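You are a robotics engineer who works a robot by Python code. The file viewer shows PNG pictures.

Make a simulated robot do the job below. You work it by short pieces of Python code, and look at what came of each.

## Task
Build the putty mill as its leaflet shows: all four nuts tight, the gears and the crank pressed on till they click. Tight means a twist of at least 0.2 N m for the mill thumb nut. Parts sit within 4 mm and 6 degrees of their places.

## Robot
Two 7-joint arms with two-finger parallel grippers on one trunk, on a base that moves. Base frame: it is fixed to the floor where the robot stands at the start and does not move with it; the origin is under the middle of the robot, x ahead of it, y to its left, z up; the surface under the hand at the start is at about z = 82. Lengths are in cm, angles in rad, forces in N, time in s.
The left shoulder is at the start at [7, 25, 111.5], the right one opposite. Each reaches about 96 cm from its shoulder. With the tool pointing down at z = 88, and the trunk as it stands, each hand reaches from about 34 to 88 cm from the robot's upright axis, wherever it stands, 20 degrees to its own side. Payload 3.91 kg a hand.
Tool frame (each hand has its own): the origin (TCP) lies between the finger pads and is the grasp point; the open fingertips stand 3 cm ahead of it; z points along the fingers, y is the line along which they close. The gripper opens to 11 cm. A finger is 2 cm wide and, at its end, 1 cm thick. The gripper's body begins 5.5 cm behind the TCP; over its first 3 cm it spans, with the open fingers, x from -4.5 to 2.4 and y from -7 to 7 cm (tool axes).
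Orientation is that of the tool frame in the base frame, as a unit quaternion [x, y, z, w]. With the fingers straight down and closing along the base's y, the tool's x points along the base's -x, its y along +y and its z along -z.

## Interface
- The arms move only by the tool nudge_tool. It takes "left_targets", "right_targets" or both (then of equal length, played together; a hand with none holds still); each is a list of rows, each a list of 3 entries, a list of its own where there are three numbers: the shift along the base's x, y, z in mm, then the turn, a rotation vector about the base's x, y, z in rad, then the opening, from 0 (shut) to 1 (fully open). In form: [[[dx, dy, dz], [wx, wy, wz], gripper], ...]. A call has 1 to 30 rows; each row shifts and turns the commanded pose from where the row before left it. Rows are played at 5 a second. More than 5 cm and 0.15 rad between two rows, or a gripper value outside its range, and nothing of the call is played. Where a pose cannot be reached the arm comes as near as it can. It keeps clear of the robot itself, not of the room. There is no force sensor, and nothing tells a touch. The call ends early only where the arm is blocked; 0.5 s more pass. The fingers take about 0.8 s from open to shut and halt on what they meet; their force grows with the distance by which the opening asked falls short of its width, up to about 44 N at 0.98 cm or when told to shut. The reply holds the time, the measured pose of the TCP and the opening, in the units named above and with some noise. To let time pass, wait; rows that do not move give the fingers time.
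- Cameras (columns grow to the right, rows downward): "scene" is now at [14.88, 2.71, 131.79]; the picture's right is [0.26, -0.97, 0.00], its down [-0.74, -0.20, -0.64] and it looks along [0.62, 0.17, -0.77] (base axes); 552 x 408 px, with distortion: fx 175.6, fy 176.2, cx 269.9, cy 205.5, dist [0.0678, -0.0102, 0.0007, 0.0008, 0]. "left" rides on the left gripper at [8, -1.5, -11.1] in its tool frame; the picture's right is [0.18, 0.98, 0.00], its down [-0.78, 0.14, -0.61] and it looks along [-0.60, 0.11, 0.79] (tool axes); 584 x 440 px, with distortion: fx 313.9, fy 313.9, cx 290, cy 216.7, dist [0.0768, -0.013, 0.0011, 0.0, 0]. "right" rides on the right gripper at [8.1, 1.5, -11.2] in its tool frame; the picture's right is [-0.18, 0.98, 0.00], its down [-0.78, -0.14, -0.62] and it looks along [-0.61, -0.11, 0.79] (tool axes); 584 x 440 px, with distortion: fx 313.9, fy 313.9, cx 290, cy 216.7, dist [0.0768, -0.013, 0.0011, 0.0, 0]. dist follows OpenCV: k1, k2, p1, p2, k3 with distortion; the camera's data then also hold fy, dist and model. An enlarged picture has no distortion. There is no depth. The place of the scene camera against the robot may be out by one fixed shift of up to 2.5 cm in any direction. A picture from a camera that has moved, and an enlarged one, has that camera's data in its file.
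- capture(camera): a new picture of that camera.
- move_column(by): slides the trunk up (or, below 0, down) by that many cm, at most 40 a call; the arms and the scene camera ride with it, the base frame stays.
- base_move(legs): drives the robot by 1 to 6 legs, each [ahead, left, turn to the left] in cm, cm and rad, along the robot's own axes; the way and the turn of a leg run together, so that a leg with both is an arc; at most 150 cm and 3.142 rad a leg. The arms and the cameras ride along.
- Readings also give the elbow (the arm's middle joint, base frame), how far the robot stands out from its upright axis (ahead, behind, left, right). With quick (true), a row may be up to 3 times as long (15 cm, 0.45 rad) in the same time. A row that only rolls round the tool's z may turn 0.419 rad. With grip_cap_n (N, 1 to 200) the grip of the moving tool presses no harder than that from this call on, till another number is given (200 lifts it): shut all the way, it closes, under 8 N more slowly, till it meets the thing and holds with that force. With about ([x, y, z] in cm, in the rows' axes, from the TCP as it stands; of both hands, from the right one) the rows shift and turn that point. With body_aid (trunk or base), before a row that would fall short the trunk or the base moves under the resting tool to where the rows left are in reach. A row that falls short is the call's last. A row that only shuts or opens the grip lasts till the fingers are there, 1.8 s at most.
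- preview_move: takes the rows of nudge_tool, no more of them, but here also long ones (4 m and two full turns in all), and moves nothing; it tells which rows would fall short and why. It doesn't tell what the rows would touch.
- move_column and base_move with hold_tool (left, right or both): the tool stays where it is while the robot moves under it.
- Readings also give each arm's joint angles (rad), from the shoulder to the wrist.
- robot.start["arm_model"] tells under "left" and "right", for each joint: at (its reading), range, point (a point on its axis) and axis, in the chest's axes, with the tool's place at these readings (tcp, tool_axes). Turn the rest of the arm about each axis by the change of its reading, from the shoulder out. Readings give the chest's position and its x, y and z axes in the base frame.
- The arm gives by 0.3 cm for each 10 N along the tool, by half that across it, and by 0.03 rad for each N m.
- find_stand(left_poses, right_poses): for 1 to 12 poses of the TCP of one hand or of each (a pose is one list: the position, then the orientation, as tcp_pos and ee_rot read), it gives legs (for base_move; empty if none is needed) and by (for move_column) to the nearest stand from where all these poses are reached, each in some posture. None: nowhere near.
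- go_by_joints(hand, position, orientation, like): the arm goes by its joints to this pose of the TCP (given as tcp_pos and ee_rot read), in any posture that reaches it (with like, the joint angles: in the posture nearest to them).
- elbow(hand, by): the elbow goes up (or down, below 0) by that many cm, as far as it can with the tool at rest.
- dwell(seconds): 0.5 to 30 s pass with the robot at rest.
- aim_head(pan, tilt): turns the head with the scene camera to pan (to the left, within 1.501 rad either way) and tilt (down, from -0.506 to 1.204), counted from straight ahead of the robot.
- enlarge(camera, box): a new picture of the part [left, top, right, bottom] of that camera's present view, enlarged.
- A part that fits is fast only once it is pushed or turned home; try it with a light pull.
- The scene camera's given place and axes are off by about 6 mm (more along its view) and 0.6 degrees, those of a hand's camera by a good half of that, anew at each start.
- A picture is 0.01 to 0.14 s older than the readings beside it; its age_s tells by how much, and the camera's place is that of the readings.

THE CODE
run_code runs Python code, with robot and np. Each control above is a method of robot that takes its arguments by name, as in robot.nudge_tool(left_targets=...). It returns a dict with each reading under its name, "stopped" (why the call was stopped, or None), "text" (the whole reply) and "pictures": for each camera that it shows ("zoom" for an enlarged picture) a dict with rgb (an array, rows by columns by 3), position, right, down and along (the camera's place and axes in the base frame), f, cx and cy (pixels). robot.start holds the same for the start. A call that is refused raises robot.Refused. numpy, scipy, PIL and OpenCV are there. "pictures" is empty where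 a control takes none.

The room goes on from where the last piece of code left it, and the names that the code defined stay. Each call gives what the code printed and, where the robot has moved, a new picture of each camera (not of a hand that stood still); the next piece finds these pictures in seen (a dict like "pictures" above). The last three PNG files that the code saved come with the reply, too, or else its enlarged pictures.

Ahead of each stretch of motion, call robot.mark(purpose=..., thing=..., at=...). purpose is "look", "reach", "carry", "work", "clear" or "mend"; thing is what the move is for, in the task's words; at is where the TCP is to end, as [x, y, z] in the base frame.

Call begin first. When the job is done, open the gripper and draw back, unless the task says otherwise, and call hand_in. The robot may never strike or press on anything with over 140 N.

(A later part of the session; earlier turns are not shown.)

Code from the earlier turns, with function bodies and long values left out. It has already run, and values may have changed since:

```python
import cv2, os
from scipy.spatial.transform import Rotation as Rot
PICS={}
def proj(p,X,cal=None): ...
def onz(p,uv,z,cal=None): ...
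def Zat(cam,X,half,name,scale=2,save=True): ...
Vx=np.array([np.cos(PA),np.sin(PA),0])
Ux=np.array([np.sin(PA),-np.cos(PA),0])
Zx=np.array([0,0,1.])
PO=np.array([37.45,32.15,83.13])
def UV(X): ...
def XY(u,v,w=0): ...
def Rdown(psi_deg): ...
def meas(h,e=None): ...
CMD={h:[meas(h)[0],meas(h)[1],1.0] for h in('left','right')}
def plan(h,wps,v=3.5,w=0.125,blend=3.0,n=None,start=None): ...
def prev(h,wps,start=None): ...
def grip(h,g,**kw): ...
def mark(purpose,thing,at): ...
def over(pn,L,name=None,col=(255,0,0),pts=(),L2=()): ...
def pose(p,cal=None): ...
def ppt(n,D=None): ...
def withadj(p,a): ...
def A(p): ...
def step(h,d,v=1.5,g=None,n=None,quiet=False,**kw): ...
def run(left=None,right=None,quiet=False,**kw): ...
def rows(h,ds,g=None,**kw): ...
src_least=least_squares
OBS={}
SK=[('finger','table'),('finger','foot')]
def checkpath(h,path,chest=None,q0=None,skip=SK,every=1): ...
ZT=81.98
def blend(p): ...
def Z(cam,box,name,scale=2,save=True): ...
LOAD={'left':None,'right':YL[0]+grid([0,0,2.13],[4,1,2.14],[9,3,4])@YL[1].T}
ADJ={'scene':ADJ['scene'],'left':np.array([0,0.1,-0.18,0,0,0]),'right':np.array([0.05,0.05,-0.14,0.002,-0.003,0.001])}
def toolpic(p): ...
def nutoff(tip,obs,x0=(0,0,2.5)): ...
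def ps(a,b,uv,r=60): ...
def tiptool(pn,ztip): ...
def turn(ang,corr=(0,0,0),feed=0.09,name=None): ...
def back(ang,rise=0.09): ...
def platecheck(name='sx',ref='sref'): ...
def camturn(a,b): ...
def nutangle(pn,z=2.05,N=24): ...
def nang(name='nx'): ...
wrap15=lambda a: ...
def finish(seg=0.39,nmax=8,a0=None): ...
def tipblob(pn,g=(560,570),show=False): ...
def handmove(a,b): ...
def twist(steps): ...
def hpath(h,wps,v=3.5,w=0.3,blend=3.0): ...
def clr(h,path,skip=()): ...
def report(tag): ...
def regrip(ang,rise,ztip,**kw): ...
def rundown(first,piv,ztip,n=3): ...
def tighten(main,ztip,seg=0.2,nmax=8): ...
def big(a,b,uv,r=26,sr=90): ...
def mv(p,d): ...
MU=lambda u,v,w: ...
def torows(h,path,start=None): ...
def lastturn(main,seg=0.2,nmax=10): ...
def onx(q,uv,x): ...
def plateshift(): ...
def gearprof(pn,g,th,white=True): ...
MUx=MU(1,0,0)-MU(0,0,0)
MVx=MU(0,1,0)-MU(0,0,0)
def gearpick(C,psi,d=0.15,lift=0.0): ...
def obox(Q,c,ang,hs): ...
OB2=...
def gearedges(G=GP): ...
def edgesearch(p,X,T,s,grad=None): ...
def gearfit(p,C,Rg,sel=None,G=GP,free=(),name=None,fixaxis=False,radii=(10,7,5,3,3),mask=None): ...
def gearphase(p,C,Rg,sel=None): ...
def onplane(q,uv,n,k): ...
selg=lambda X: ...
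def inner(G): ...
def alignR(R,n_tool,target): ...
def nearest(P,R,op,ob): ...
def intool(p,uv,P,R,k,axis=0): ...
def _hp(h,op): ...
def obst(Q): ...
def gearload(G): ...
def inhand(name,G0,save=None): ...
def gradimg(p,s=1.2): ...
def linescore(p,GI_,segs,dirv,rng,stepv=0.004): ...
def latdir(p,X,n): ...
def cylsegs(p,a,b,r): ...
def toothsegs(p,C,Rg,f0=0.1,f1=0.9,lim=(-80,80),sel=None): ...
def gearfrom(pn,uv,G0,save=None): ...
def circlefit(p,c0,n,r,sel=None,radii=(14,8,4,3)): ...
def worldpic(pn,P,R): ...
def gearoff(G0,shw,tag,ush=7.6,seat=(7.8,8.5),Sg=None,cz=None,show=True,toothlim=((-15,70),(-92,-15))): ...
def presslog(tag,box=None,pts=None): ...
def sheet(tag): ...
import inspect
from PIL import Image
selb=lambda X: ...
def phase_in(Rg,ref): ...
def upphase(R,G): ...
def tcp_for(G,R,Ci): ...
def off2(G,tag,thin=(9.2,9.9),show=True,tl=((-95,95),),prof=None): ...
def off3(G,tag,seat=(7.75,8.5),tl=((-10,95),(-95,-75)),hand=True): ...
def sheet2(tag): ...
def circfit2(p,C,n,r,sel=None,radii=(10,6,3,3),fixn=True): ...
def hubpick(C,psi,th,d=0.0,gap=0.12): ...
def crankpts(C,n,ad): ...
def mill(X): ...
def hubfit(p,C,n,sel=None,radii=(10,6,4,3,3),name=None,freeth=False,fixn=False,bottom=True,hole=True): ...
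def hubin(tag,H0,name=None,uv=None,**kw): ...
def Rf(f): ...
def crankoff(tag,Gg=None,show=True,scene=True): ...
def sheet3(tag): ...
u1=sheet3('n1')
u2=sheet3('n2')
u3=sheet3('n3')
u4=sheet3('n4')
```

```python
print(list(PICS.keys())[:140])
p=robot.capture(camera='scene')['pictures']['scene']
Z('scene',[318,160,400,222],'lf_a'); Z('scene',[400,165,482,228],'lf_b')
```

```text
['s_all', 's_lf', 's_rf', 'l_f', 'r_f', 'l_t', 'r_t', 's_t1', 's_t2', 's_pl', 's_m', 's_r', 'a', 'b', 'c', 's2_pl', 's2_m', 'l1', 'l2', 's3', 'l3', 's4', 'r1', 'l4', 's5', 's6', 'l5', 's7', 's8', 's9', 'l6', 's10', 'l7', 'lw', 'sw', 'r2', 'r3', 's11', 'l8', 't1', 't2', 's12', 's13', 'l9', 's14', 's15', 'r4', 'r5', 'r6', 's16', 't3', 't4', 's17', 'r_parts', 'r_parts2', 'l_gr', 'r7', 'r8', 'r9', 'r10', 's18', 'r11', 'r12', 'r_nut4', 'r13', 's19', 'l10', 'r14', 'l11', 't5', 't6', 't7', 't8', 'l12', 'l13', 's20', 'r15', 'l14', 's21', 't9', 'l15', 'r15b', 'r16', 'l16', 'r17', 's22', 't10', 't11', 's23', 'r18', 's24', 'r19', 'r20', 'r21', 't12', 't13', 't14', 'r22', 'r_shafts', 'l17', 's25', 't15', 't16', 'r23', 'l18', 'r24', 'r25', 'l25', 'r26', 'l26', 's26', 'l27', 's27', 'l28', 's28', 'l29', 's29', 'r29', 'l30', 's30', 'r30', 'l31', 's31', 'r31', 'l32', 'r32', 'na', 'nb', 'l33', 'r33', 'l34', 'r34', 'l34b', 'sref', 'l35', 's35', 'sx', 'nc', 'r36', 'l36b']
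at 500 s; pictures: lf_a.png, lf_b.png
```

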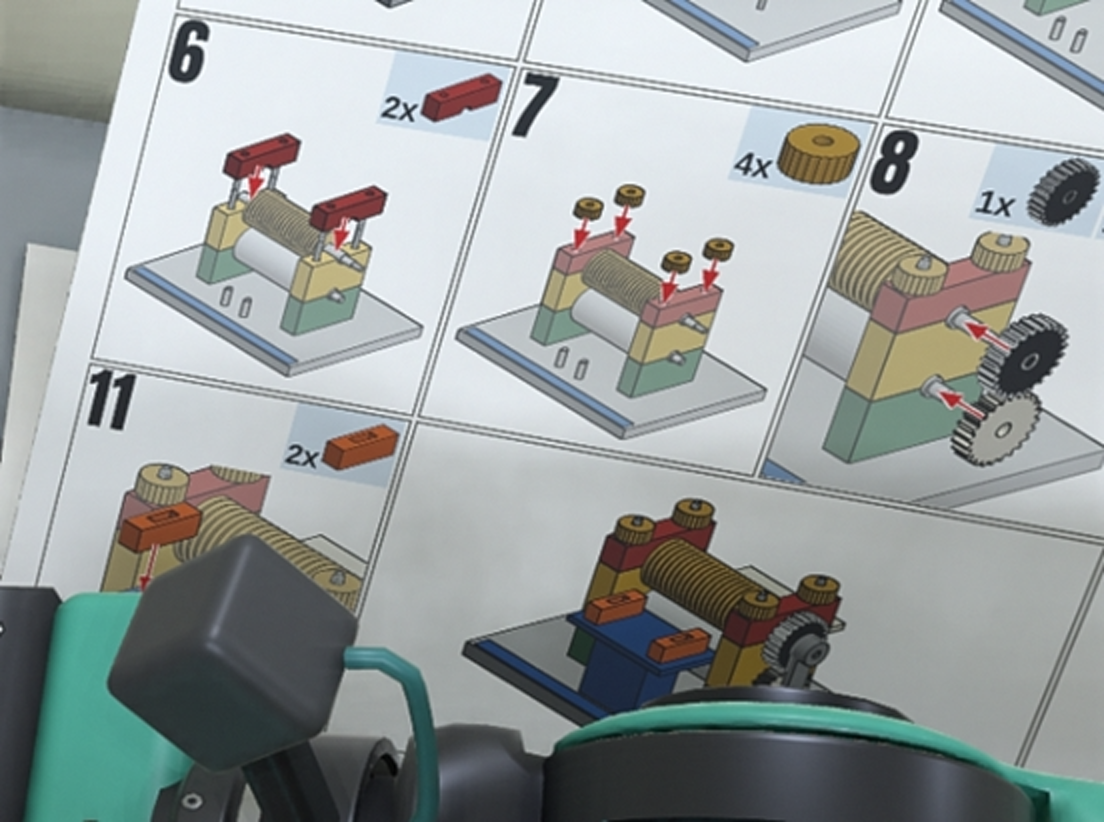

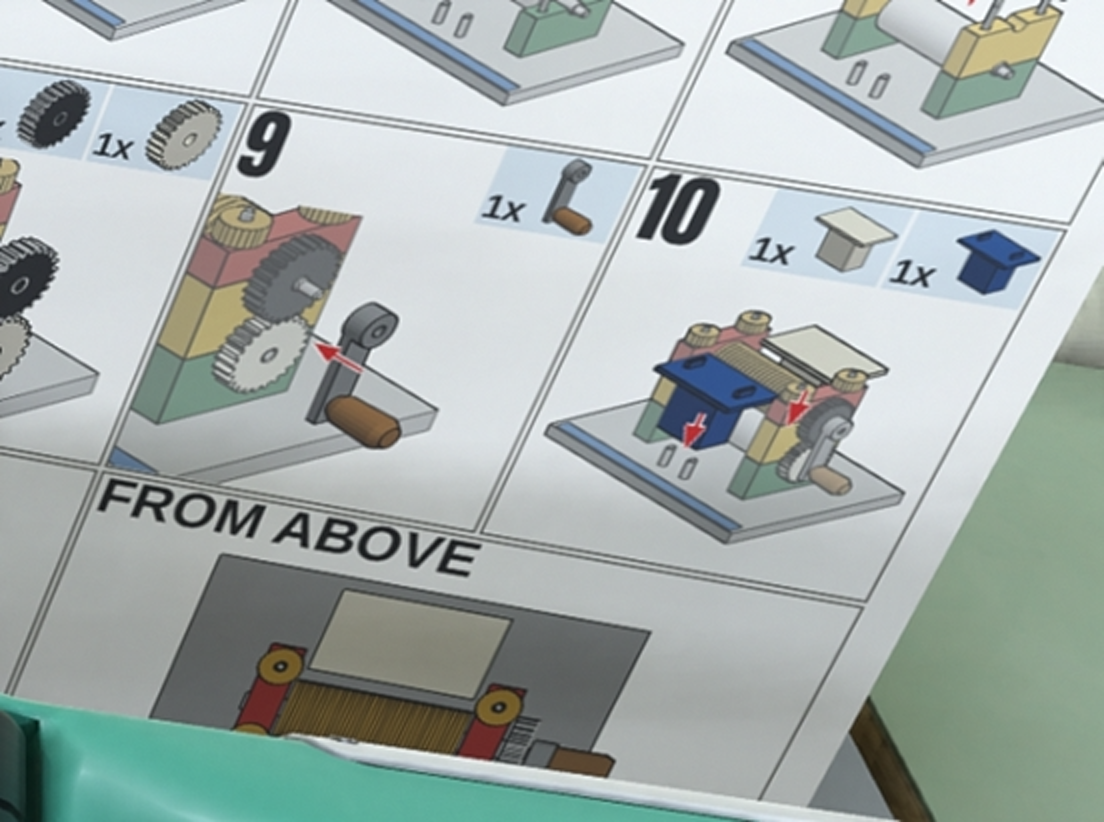

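```python
from PIL import ImageDraw
def contact(keys,name,cols=4,w=480):
    ims=[]
    for k in keys:
        im=Image.fromarray(PICS[k]['rgb']).resize((w,int(w*0.75))); ImageDraw.Draw(im).text((5,5),k,fill=(255,255,0)); ims.append(np.array(im))
    while len(ims)%cols: ims.append(ims[0]*0)
    Image.fromarray(np.concatenate([np.concatenate(ims[i:i+cols],1) for i in range(0,len(ims),cols)],0)).save(name)
contact(['s_all','s_lf','s_rf','l_f','r_f','l_t','r_t','s_t1','s_t2','s_m','s_r','s2_m','r_parts','r_parts2','r43b','r66f'],'cs.png')
print(list(PICS.keys())[140:])
```

```text
['nx', 'r37', 'l37b', 'r38', 'r39', 'l39b', 'r40', 'r41', 's42', 'r43', 'r43g', 'r43b', 'r44', 'r45', 'l45', 's45', 'l46', 's46', 'r46', 'r47', 'l47', 'r48', 'l48', 'r49', 'l49', 'r50', 'r50c', 'r50l', 'r51', 'r52', 'l52', 's52', 'l53', 's53', 'r53', 'r54', 'l54', 'l56', 's56', 'r56f', 'r57', 'l57', 'r58', 'l58', 'r59', 'l59', 's60', 'r61', 's61', 'r61f', 'r61g', 'r62', 'r63', 'r64', 'l64', 's64', 's65a', 's65b', 's65c', 'l65', 'l65f', 's66', 'r66f', 's67', 'r68', 'r68f', 'r69', 's69', 'r70', 'r71a', 'r71b', 'r71', 's71', 'r72', 'r73', 'l73', 's73', 'l74', 'r74', 's74', 'l75', 'r75', 's75', 'r76', 'l76', 'r77', 'l77', 'r78', 's78', 'l78', '_t', 'r79', 'l79', 'r80', 's80', 's80b', 'r81g', 'r81', 's81', '_q', 'g82g', 'g82s', 'l82', 'g83', 's83', 's84', 'g84', 'p0h', 'p0s', 'p0l', 's85', 'p1h', 'p1s', 'p1l', 'p2h', 'p2s', 'p2l', 'k0h', 'k0s', 'k0l', 'k1p', 'k1h', 'k1s', 'k1l', 'k1g', 'k1gg', 'k2p', 'k2h', 'k2s', 'k2l', 'bk0', 'bk1', 'wg_after', 'bk2', 'bk3', 'bk4', 'bk5', 'bk5s', 'bk6h', 'bk6s', 'bk7h', 'bk7s', 'bk8g', 'bk8h', 'bk8s', 'm1h', 'm1s', 'm1l', 'm2h', 'm2s', 'm2l', 'm2g', 'm3h', 'm3s', 'm3l', 'm3g', 'm4h', 'm4s', 'm4l', 'm4g', 'rol', 'crk0', 'ck1', 'bg_after', 'ck2', 'ck3', 'ck4', 'ck5',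 'ck6', 'ck6s', 'ck7', 'ck7s', 'ck8', 'ck8s', 'n1h', 'n1s', 'n1l', 'ck9', 'n2h', 'n2s', 'n2l', 'n3h', 'n3s', 'n3l', 'n4h', 'n4s', 'n4l', 'lf_a', 'lf_b']
at 500 s; pictures: cs.png
```

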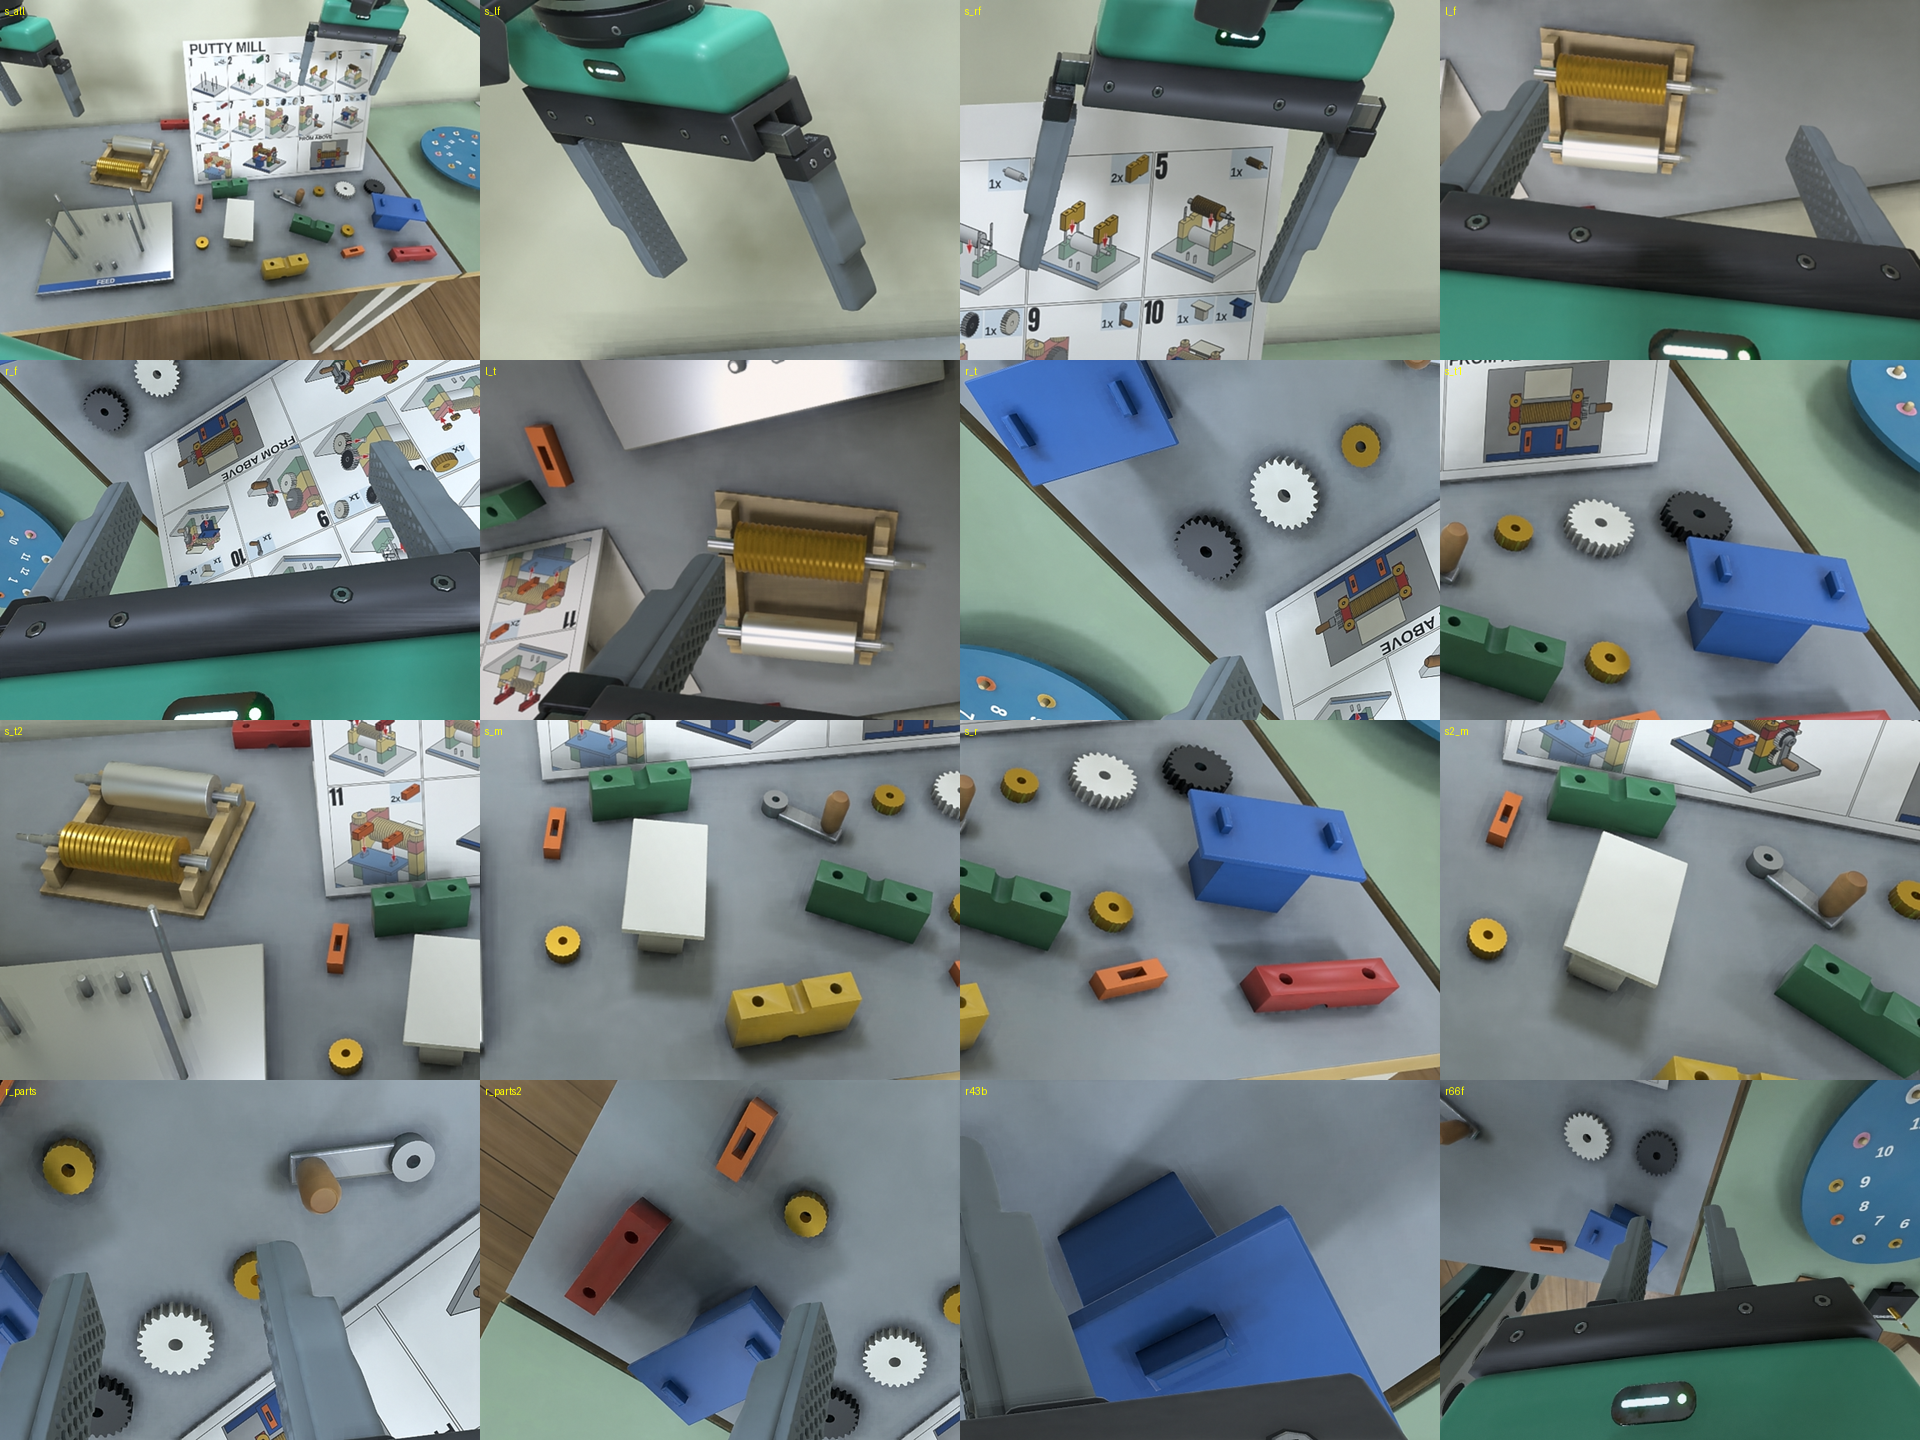

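```python
im=PICS['s_t1']['rgb']; print(im.shape)
Image.fromarray(im[0:280,60:440]).resize((1140,840),Image.BICUBIC).save('fa.png')
Zat('scene',XY(57.5,-1.2,2.5),9,'bl0')
Image.fromarray(PICS['r_t']['rgb']).save('rt.png')
```

```text
(822, 1104, 3)
at 500 s; pictures: fa.png, bl0.png, rt.png
```

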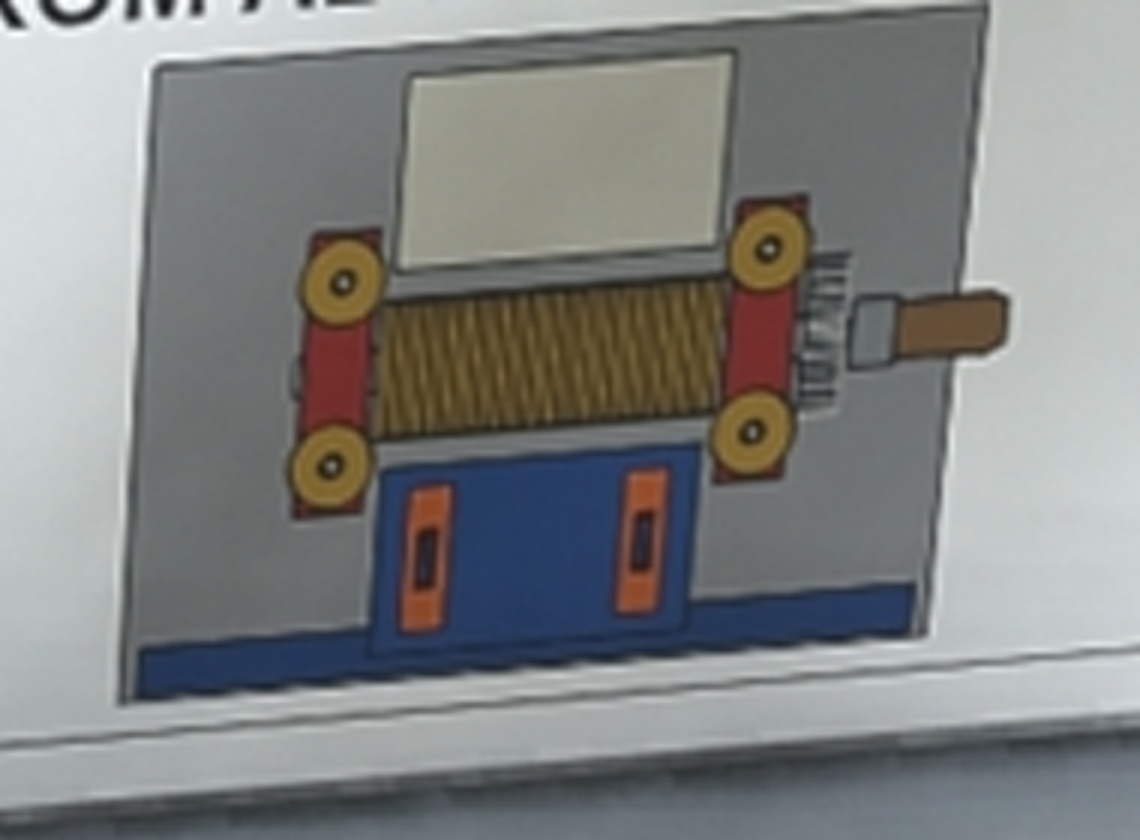

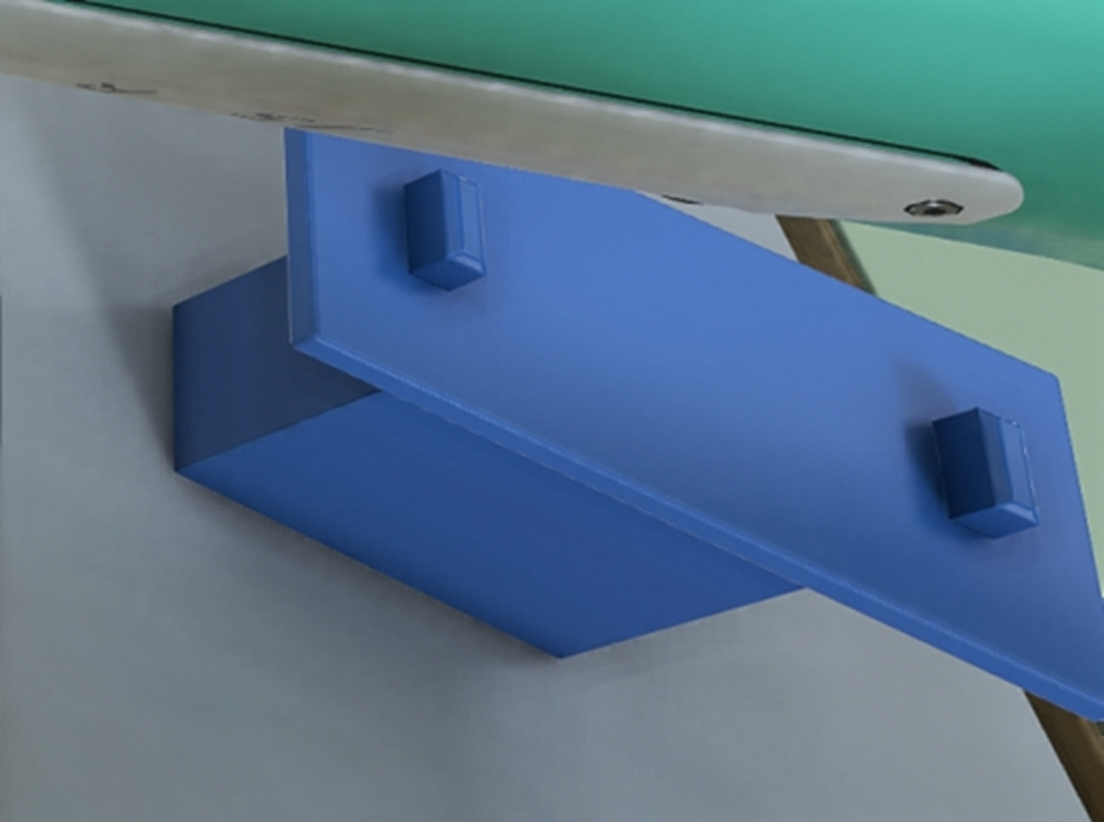

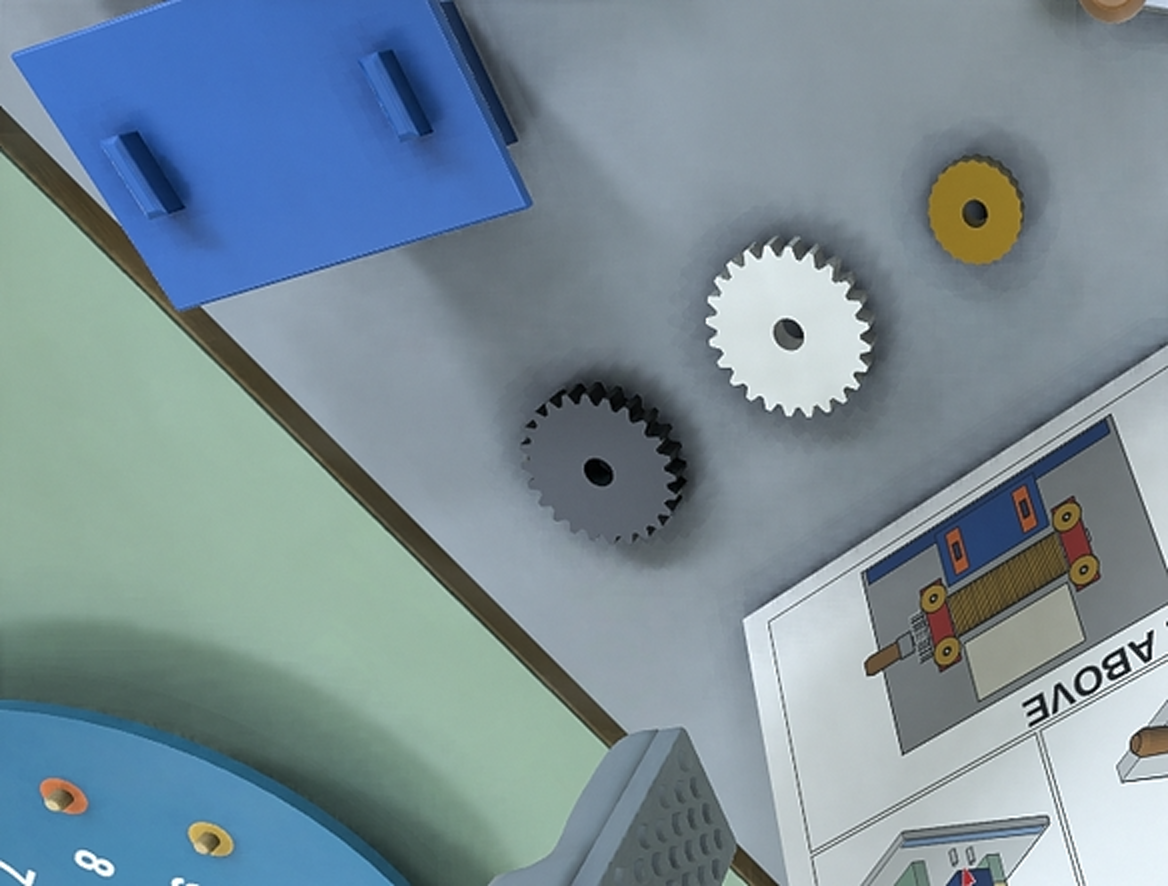

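```python
Hm=cv2.getPerspectiveTransform(np.float32([(155,68),(988,4),(927,634),(120,703)]),np.float32([(-12,9),(12,9),(12,-9),(-12,-9)]))
f=lambda pts:cv2.perspectiveTransform(np.float32(pts)[None],Hm)[0].round(2).tolist()
print('white',f([(412,76),(736,50),(719,245),(398,271)]))
print('blue',f([(382,469),(699,443),(686,628),(371,655)]))
print('guide L',f([(408,487),(454,484),(444,631),(399,634)]),'slot',f([(417,529),(439,527),(435,590),(413,591)]))
print('guide R',f([(625,470),(668,466),(658,613),(614,616)]),'nuts',f([(343,283),(770,248),(753,432),(331,467)]))
pb0=A(PICS['bl0'])
for nm,uv,w in [('top FL',(313,337),4.7),('top BR',(1058,376),4.7),('under FL',(293,345),4.3),('foot FL',(177,470),-1.15),('foot BL',(174,306),-1.15),('foot FR',(562,659),-1.15),('ten1 FL',(408,273),4.7),('ten1 FR',(447,291),4.7),('ten1 BL',(403,186),4.7),('ten2 FL',(948,517),4.7),('ten2 FR',(992,539),4.7),('ten2 BL',(932,421),4.7)]:
    print(nm,UV(onz(pb0,uv,PO[2]+w)))
```

```text
white [[-4.599999904632568, 8.229999542236328], [4.75, 8.260000228881836], [4.730000019073486, 2.809999942779541], [-4.619999885559082, 2.799999952316284]]
blue [[-4.690000057220459, -2.819999933242798], [4.630000114440918, -2.8299999237060547], [4.710000038146973, -8.210000038146973], [-4.650000095367432, -8.220000267028809]]
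guide L [[-3.890000104904175, -3.4000000953674316], [-2.5399999618530273, -3.430000066757202], [-2.5199999809265137, -7.690000057220459], [-3.859999895095825, -7.670000076293945]] slot [[-3.5399999618530273, -4.639999866485596], [-2.890000104904175, -4.639999866485596], [-2.880000114440918, -6.46999979019165], [-3.5299999713897705, -6.440000057220459]]
guide R [[2.5, -3.430000066757202], [3.7699999809265137, -3.4200000762939453], [3.8299999237060547, -7.699999809265137], [2.5199999809265137, -7.679999828338623]] nuts [[-6.199999809265137, 2.5899999141693115], [6.239999771118164, 2.609999895095825], [6.210000038146973, -2.640000104904175], [-6.199999809265137, -2.640000104904175]]
top FL [51.89 -2.49  4.7 ]
top BR [62.39 -0.3   4.7 ]
under FL [51.92 -2.47  4.3 ]
foot FL [54.21 -2.07 -1.15]
foot BL [55.16  0.88 -1.15]
foot FR [59.05 -3.7  -1.15]
ten1 FL [53.67 -1.05  4.7 ]
ten1 FR [54.13 -1.21  4.7 ]
ten1 BL [54.16  0.44  4.7 ]
ten2 FL [59.74 -3.01  4.7 ]
ten2 FR [60.19 -3.19  4.7 ]
ten2 BL [60.23 -1.52  4.7 ]
at 500 s; pictures: none, as the robot has not moved
```

```python
Z('left',[130,40,450,280],'lv0')
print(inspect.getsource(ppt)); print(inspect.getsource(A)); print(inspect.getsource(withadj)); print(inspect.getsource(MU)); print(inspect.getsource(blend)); print(ADJ); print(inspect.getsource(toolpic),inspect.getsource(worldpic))
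print(mill(pose(PICS['lv0'])[1]), mill(pose(PICS['bl0'])[1]))
```

```text
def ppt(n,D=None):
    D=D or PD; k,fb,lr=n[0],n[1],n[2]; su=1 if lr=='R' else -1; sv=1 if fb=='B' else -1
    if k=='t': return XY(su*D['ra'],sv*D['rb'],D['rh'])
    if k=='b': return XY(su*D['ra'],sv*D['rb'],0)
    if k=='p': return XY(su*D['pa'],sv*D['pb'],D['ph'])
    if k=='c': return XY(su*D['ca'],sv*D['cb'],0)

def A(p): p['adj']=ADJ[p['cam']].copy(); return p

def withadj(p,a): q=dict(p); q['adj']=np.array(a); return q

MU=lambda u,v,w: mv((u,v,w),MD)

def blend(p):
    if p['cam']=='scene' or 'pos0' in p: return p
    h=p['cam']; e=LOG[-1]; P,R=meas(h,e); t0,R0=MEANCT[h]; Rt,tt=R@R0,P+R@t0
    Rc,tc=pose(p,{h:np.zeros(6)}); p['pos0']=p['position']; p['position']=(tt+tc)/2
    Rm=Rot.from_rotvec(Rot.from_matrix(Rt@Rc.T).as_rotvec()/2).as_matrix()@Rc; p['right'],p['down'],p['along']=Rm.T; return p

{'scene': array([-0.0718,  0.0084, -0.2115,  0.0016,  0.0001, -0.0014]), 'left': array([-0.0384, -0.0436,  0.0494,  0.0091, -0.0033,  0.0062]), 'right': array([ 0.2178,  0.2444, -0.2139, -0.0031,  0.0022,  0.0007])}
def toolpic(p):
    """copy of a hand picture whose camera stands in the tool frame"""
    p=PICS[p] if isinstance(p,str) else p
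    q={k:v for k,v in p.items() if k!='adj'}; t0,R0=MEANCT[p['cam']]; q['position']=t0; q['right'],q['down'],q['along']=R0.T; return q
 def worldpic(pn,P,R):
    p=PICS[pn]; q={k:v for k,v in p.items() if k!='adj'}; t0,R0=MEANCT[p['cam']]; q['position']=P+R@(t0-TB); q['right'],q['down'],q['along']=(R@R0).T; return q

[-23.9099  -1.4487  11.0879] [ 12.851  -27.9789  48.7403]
at 500 s; pictures: lv0.png
```

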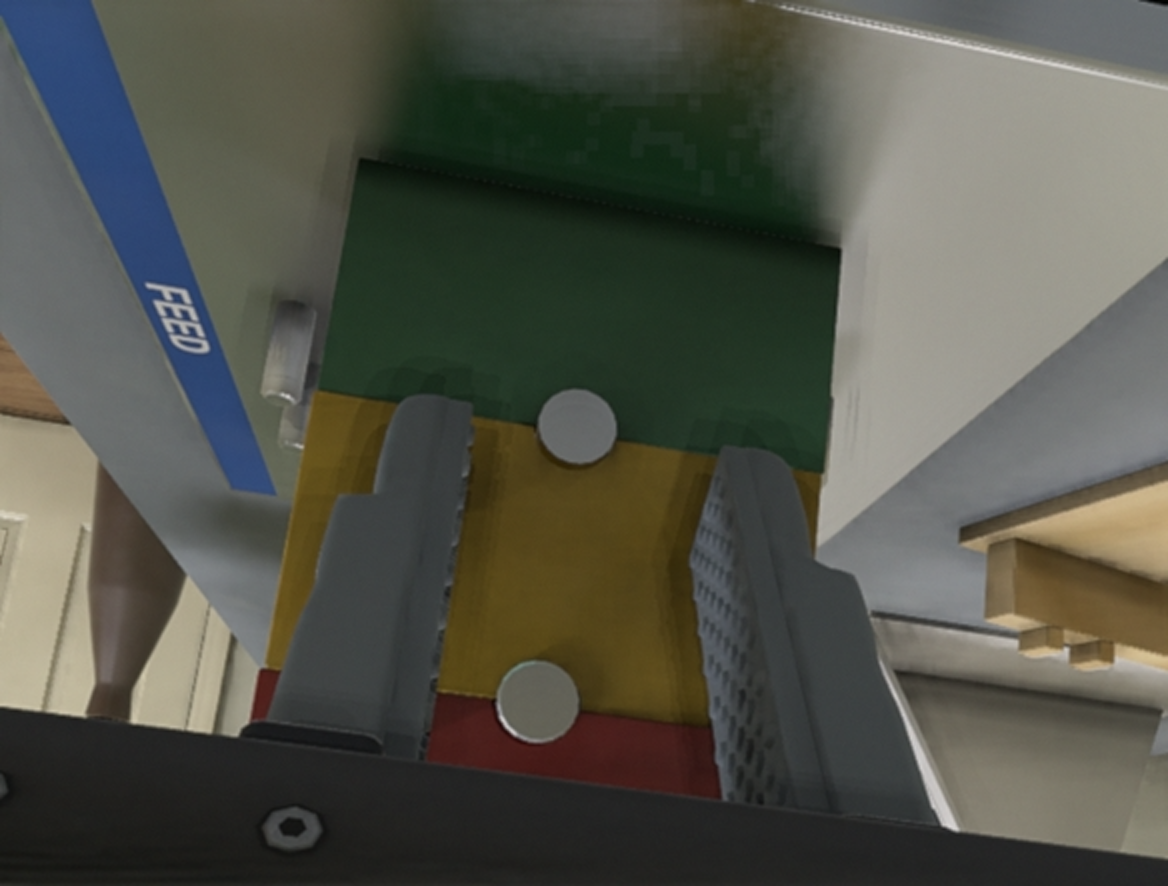

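```python
LOAD['right']=None
print(OB2['white'],OB2['blue']); print(OBS, SK)
Wc=XY(25.15,-0.55,4.67); psiW=21.6+90-12.6
RWt=Rdown(psiW); hvW=RWt[:,0]
PgW=Wc+0.35*hvW+(-0.2+1.9)*Zx; Ph=PgW+1.9*Zx
P0,R0,_=CMD['right']
wps=[(P0-2.5*R0[:,2]+0.4*Zx,R0,0.31),(P0+4.5*Ux+4.5*Zx,Rot.from_rotvec(0.35*Rot.from_matrix(RWt@R0.T).as_rotvec()).as_matrix()@R0,0.6),(Ph+3*Zx-1*Ux,RWt,1.0),(Ph,RWt,1.0)]
path=plan('right',wps,v=3.0,w=0.125,start=(P0,R0,0.31)); print(len(path),clr('right',path)); checkpath('right',path); print(prev('right',wps))
```

```text
([25.15, -0.55, 1.75], -12.6, [2.7, 4.7, 2.95]) ([57.5, -1.3, 1.8], -17.9, [4.7, 2.7, 2.95])
{'mill': ([-1.45, -0.14, 6], [7.5, 4, 6.3]), 'gears': ([56, 8.4, -0.5], [6.1, 2.4, 0.7]), 'or2': ([47.7, -7.5, -0.45], [2.3, 0.8, 0.7]), 'cradle': ([2, 21, 0.5], [8.5, 8, 1.7])} [('finger', 'table'), ('finger', 'foot')]
14 [(0.98, 'finger', 'white'), (1.43, 'finger', 'ushaft'), (3.16, 'finger', 'mill'), (4.07, 'finger', 'lshaft'), (6.68, 'finger', 'plate')]
worst [((0.98, 'finger', 'white'), 13, np.float64(0.0), [1.55, 0.58, -1.59, 2.19, -1.6, 1.56, 0.26]), ((1.43, 'finger', 'ushaft'), 0, np.float64(0.0), [1.4, 0.71, -1.75, 2.27, -2.38, 0.32, 0.19]), ((1.81, 'finger', 'white'), 12, np.float64(0.0), [1.57, 0.57, -1.57, 2.18, -1.57, 1.57, 0.26])] max ik err 0.0 end q [1.55, 0.58, -1.59, 2.19, -1.6, 1.56, 0.26]
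every row is in reach
at 500 s; pictures: scene
```

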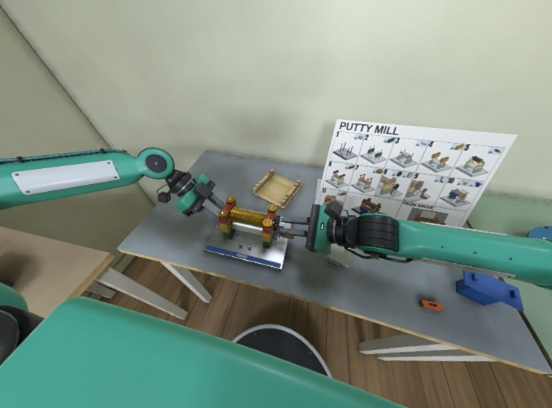

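```python
mark('clear','crank',wps[0][0])
grip('right',0.31,quiet=True)
mark('reach','white table',Ph)
run(right=path)
Z('right',[130,60,450,300],'w1'); Zat('scene',MU(10,0,5.5),8,'ck_after'); Zat('scene',XY(25.15,-0.55,3),9,'w1s')
```

```text
right t 503.7 P [45.99  8.92 91.43] UV [24.74 -0.61  8.3 ] head 99.1 err [-0.15  0.01  0.03] [0.    0.    0.001] w 11.01 q [1.852, 0.545, -1.89, 2.204, -1.475, 1.293, 0.26] elb [58.49, -24.86, 120.54]
at 504 s; pictures: scene, right, w1.png, ck_after.png, w1s.png
```

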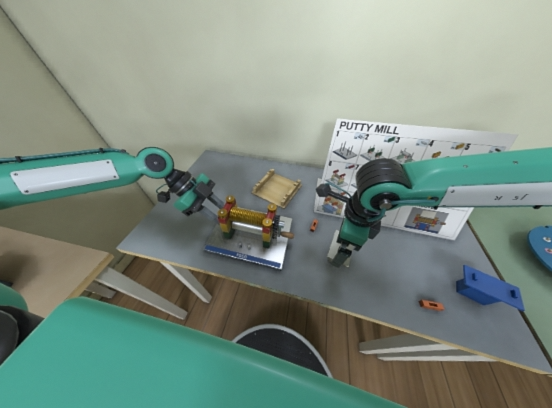

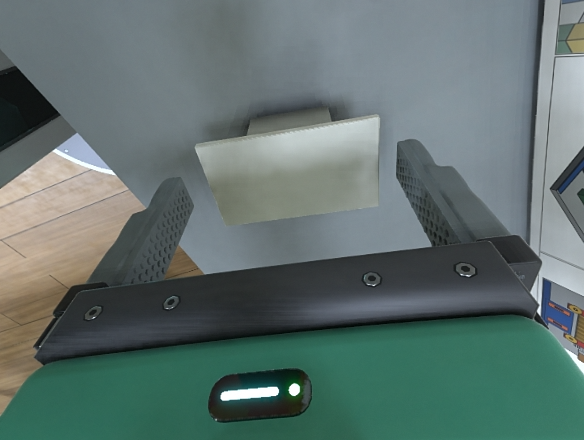

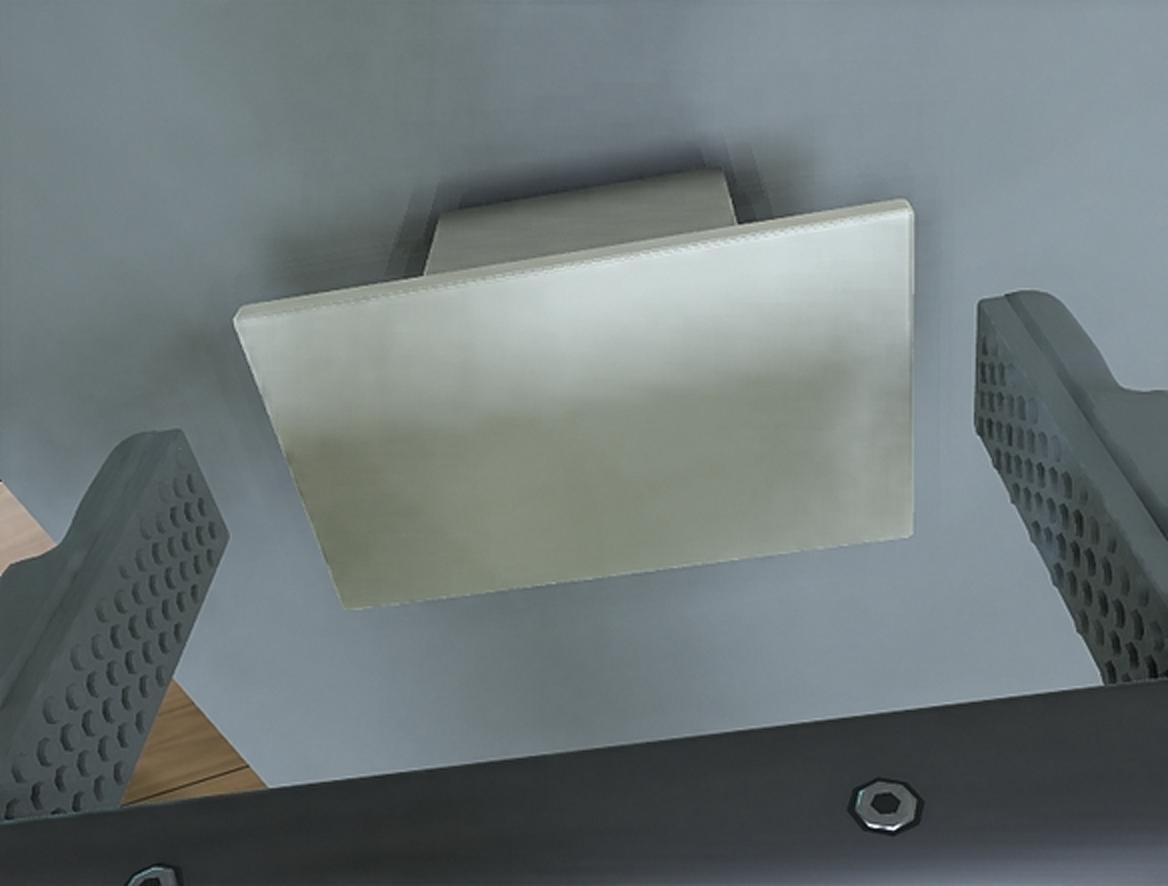

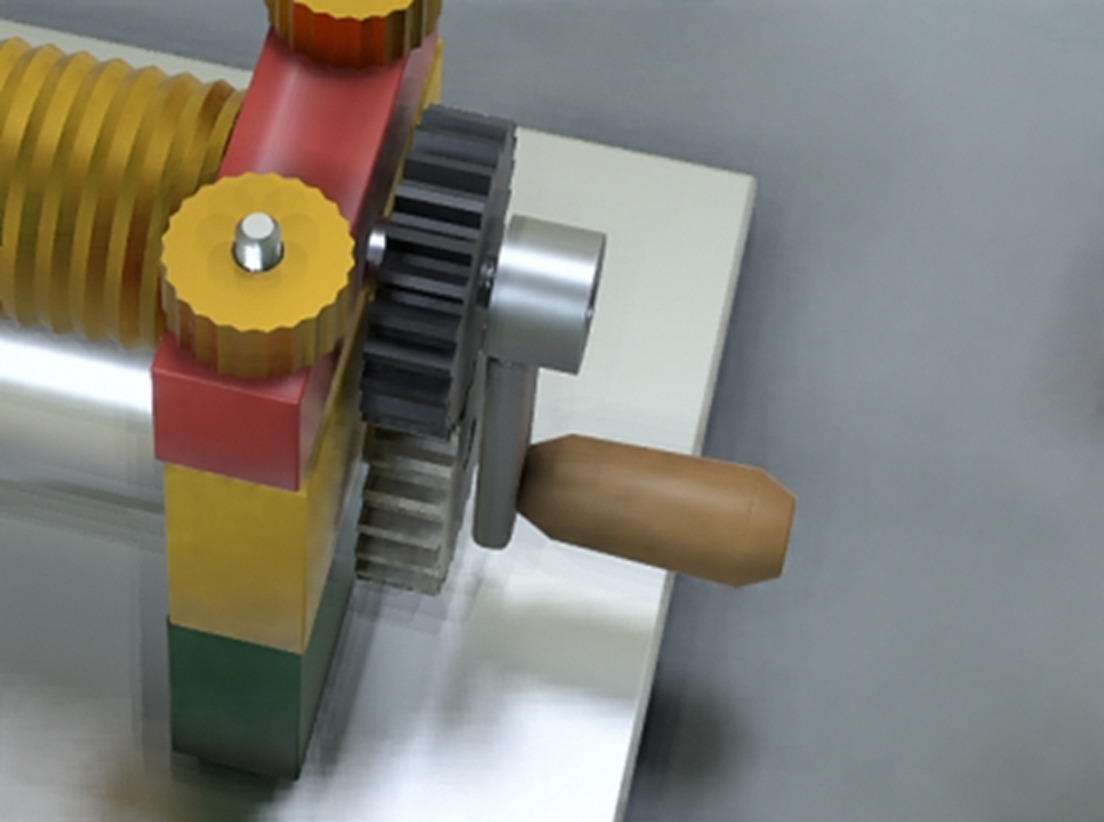

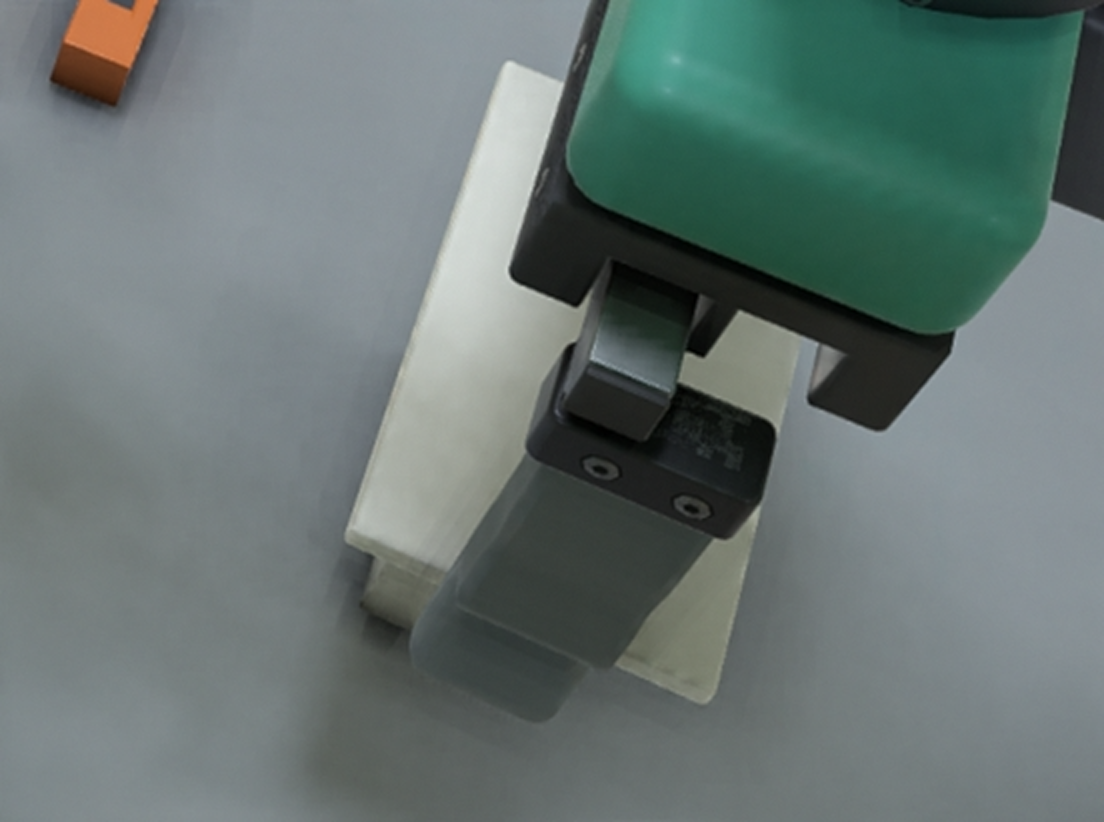

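```python
TD=dict(a=2.7,b=4.7,t=0.4,c=1.6,d=2.6,H=5.8,r=0.08)
def redge(A_,B_,n1,n2,r,cam):
    """silhouette of a rounded convex edge A-B between faces n1,n2, seen from cam (part frame)"""
    A_,B_,n1,n2=[np.array(v,float) for v in(A_,B_,n1,n2)]; ax=(B_-A_)/np.linalg.norm(B_-A_); o=-r*(n1+n2); v=(A_+B_)/2-cam; s=np.cross(ax,v); s/=np.linalg.norm(s); s*=np.sign(s@(n1+n2))
    return A_+o+r*s,B_+o+r*s
def segfit(items,C,Rp,D,free=(),dof=(0,1,2,3,4,5),radii=(12,8,5,3,3),name=None,extra=None,ns=14,gmin=0.5):
    """items: (picture, fn(D,cam in part frame)->segments); pose steps are in the part's own axes"""
    D=dict(D); ims=[cv2.GaussianBlur(p['rgb'].astype(np.float32),(0,0),1.0) for p,_ in items]; fs=(np.arange(ns)+0.5)/ns; dof=list(dof)
    def upd(x,C,Rp,D):
        y=np.zeros(6); y[dof]=x[:len(dof)]; D=dict(D)
        for i,k in enumerate(free): D[k]+=x[len(dof)+i]
        return C+Rp@y[:3],Rp@Rot.from_rotvec(y[3:]).as_matrix(),D
    def pts(p,fn,C,Rp,D):
        S=fn(D,Rp.T@(pose(p)[1]-C)); X=np.concatenate([a+np.outer(fs,b-a) for a,b in S]); T=np.concatenate([np.tile((b-a)/np.linalg.norm(b-a),(ns,1)) for a,b in S]); return C+X@Rp.T,T@Rp.T
    for s in radii:
        E=[]
        for (p,fn),im in zip(items,ims):
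            X,T=pts(p,fn,C,Rp,D); e,n,g=edgesearch(p,X,T,s,im); H_,W_=im.shape[:2]; E.append((e,n,(g>gmin)&(e[:,0]>2)&(e[:,0]<W_-3)&(e[:,1]>2)&(e[:,1]<H_-3)))
        def f(x):
            c,r_,d=upd(x,C,Rp,D); o=[((proj(p,pts(p,fn,c,r_,d)[0])-e)*n).sum(1)[k] for (p,fn),(e,n,k) in zip(items,E)]
            return np.concatenate(o+([np.atleast_1d(extra(c,r_,d))] if extra else []))
        r=src_least(f,np.zeros(len(dof)+len(free)),loss='soft_l1',f_scale=0.7); C,Rp,D=upd(r.x,C,Rp,D)
    if name:
        for i,(p,fn) in enumerate(items):
            PICS['_t']=p; over('_t',[C+np.array([a,b])@Rp.T for a,b in fn(D,Rp.T@(pose(p)[1]-C))],name+str(i))
    return C,Rp,D,np.median(np.abs(r.fun)).round(2),np.percentile(np.abs(r.fun),85).round(2)
ex,ey,ez=np.eye(3)
def tab_hand(foot=True,side=((-2.5,2.5),)):
    def fn(D,cam):
        a,b,t,c,d,H,r=[D[k] for k in'abtcdHr']; S=[redge((-a,-b+.3,0),(-a,b-.3,0),-ex,ez,r,cam),redge((a,-b+.3,-t),(a,-d-.6,-t),ex,-ez,r,cam),redge((a,d+.6,-t),(a,b-.3,-t),ex,-ez,r,cam)]
        for s in(-1,1):
            for x0,x1 in side: S.append(redge((x0,s*b,0),(x1,s*b,0),s*ey,ez,r,cam))
        if foot:
            S.append((np.array([c,-d+.2,-H]),np.array([c,d-.2,-H])))
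            for s in(-1,1): S.append(redge((c,s*d,-H+.2),(c,s*d,-H+foot),ex,s*ey,r,cam))
        return S
    return fn
P,R=meas('right'); q=toolpic('w1'); nz=R.T@Zx
Rp0=np.stack([np.cross([0,1,0],nz)*np.sign(np.cross([0,1,0],nz)[0]),np.zeros(3),nz],1); Rp0[:,1]=np.cross(nz,Rp0[:,0])
cs=np.array([onplane(q,uv,nz,PO[2]+4.67-P[2]) for uv in[(233,319),(915,207),(914,536),(345,610)]]); print(cs.round(2))
W1=segfit([(q,tab_hand(1.5))],cs.mean(0),Rp0,TD,free='abcdH',dof=(0,1,2,5),name='w1f',extra=lambda c,r,d:300*(c@nz-d['H']-(ZT+0.03-P[2])))
print(W1[0],{k:round(v,3) for k,v in W1[2].items()},W1[3:],np.degrees(np.arctan2(W1[1][1,0],W1[1][0,0])))
```

```text
[[ 2.28 -4.39  3.63]
 [ 2.24  4.94  3.63]
 [-3.13  4.9   3.63]
 [-3.03 -4.43  3.63]]
[-0.396   0.2394  3.5874] {'a': np.float64(2.705), 'b': np.float64(4.669), 't': 0.4, 'c': np.float64(1.603), 'd': np.float64(2.588), 'H': np.float64(5.833), 'r': 0.08} (np.float64(0.03), np.float64(0.55)) 0.43282113082691664
at 504 s; pictures: w1f0.png
```

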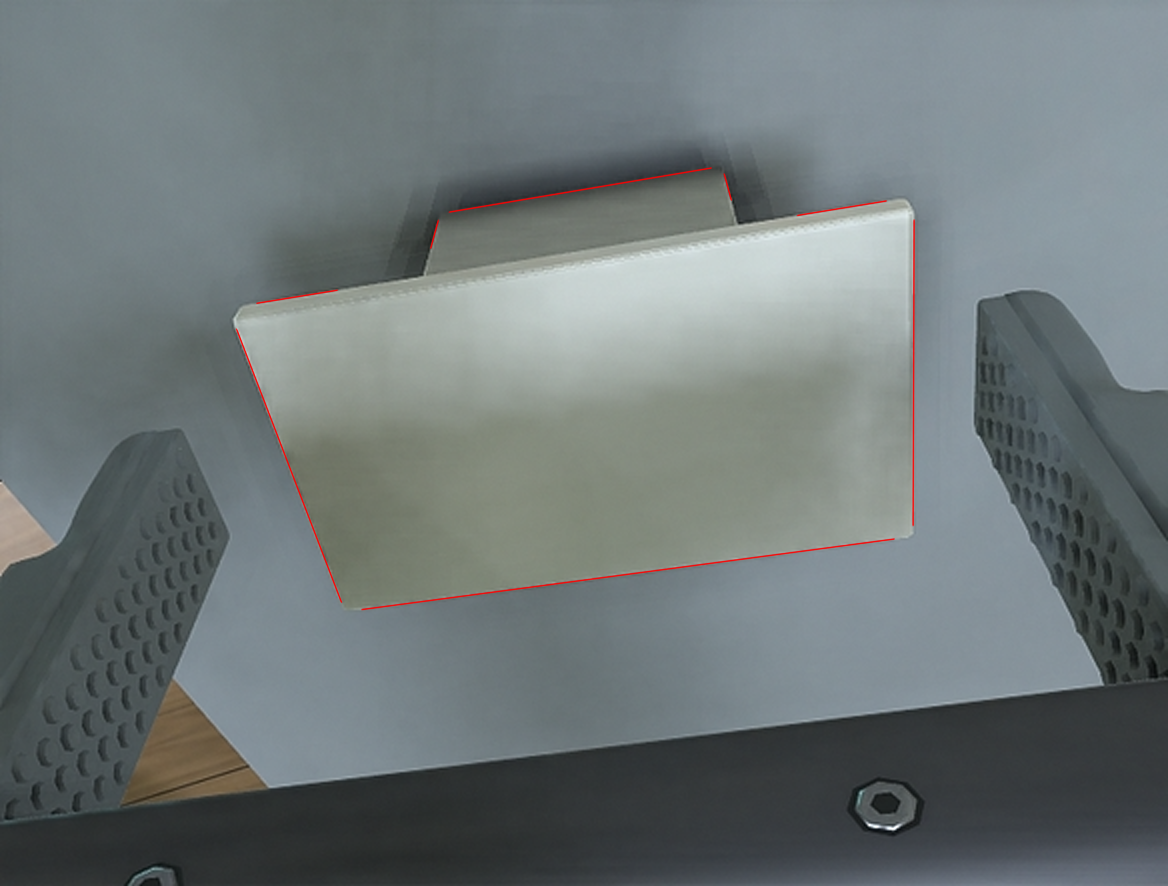

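```python
pb1=A(Zat('scene',XY(57.3,-1.4,2.5),9.5,'bl1',save=False))
aB=np.radians(-18.2); yB=np.cos(aB)*Ux+np.sin(aB)*Vx; xB=np.cross(yB,Zx); RB0=np.stack([xB,yB,Zx],1); print(UV(PO+xB)) # x toward the front
def blue_scene(D,cam):
    a,b,t,c,d,H,r=[D[k] for k in'abtcdHr']
    return [redge((-a,-b+.3,0),(-a,b-.3,0),-ex,ez,r,cam),redge((-a+.3,b,0),(a-.3,b,0),ey,ez,r,cam),redge((a,-b+.3,-t),(a,b-.3,-t),ex,-ez,r,cam),redge((-a+.3,-b,-t),(a-.3,-b,-t),-ey,-ez,r,cam),
      (np.array([c,-d+.2,-H]),np.array([c,d-.2,-H])),(np.array([-c+.2,-d,-H]),np.array([c-.2,-d,-H])),redge((c,d,-H+.2),(c,d,-H+3.5),ex,ey,r,cam),redge((-c,-d,-H+.2),(-c,-d,-H+1.5),-ex,-ey,r,cam),(np.array([c-.03,-d+.03,-H+.2]),np.array([c-.03,-d+.03,-H+2.5]))]
B1=segfit([(pb1,blue_scene)],XY(57.14,-1.4,4.68),RB0,TD,free='abcdHt',dof=(0,1,2,5),name='bl1f',extra=lambda c,r,d:300*(c[2]-d['H']-ZT))
print(UV(B1[0]),{k:round(v,3) for k,v in B1[2].items()},B1[3:],np.degrees(np.arctan2(B1[1][:,1]@Vx,B1[1][:,1]@Ux)))
```

```text
[-0.31 -0.95  0.  ]
[57.12 -1.39  5.15] {'a': np.float64(2.307), 'b': np.float64(4.326), 't': np.float64(1.344), 'c': np.float64(1.599), 'd': np.float64(2.587), 'H': np.float64(6.301), 'r': 0.08} (np.float64(0.04), np.float64(0.52)) -18.041637843819867
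at 504 s; pictures: bl1f0.png
```

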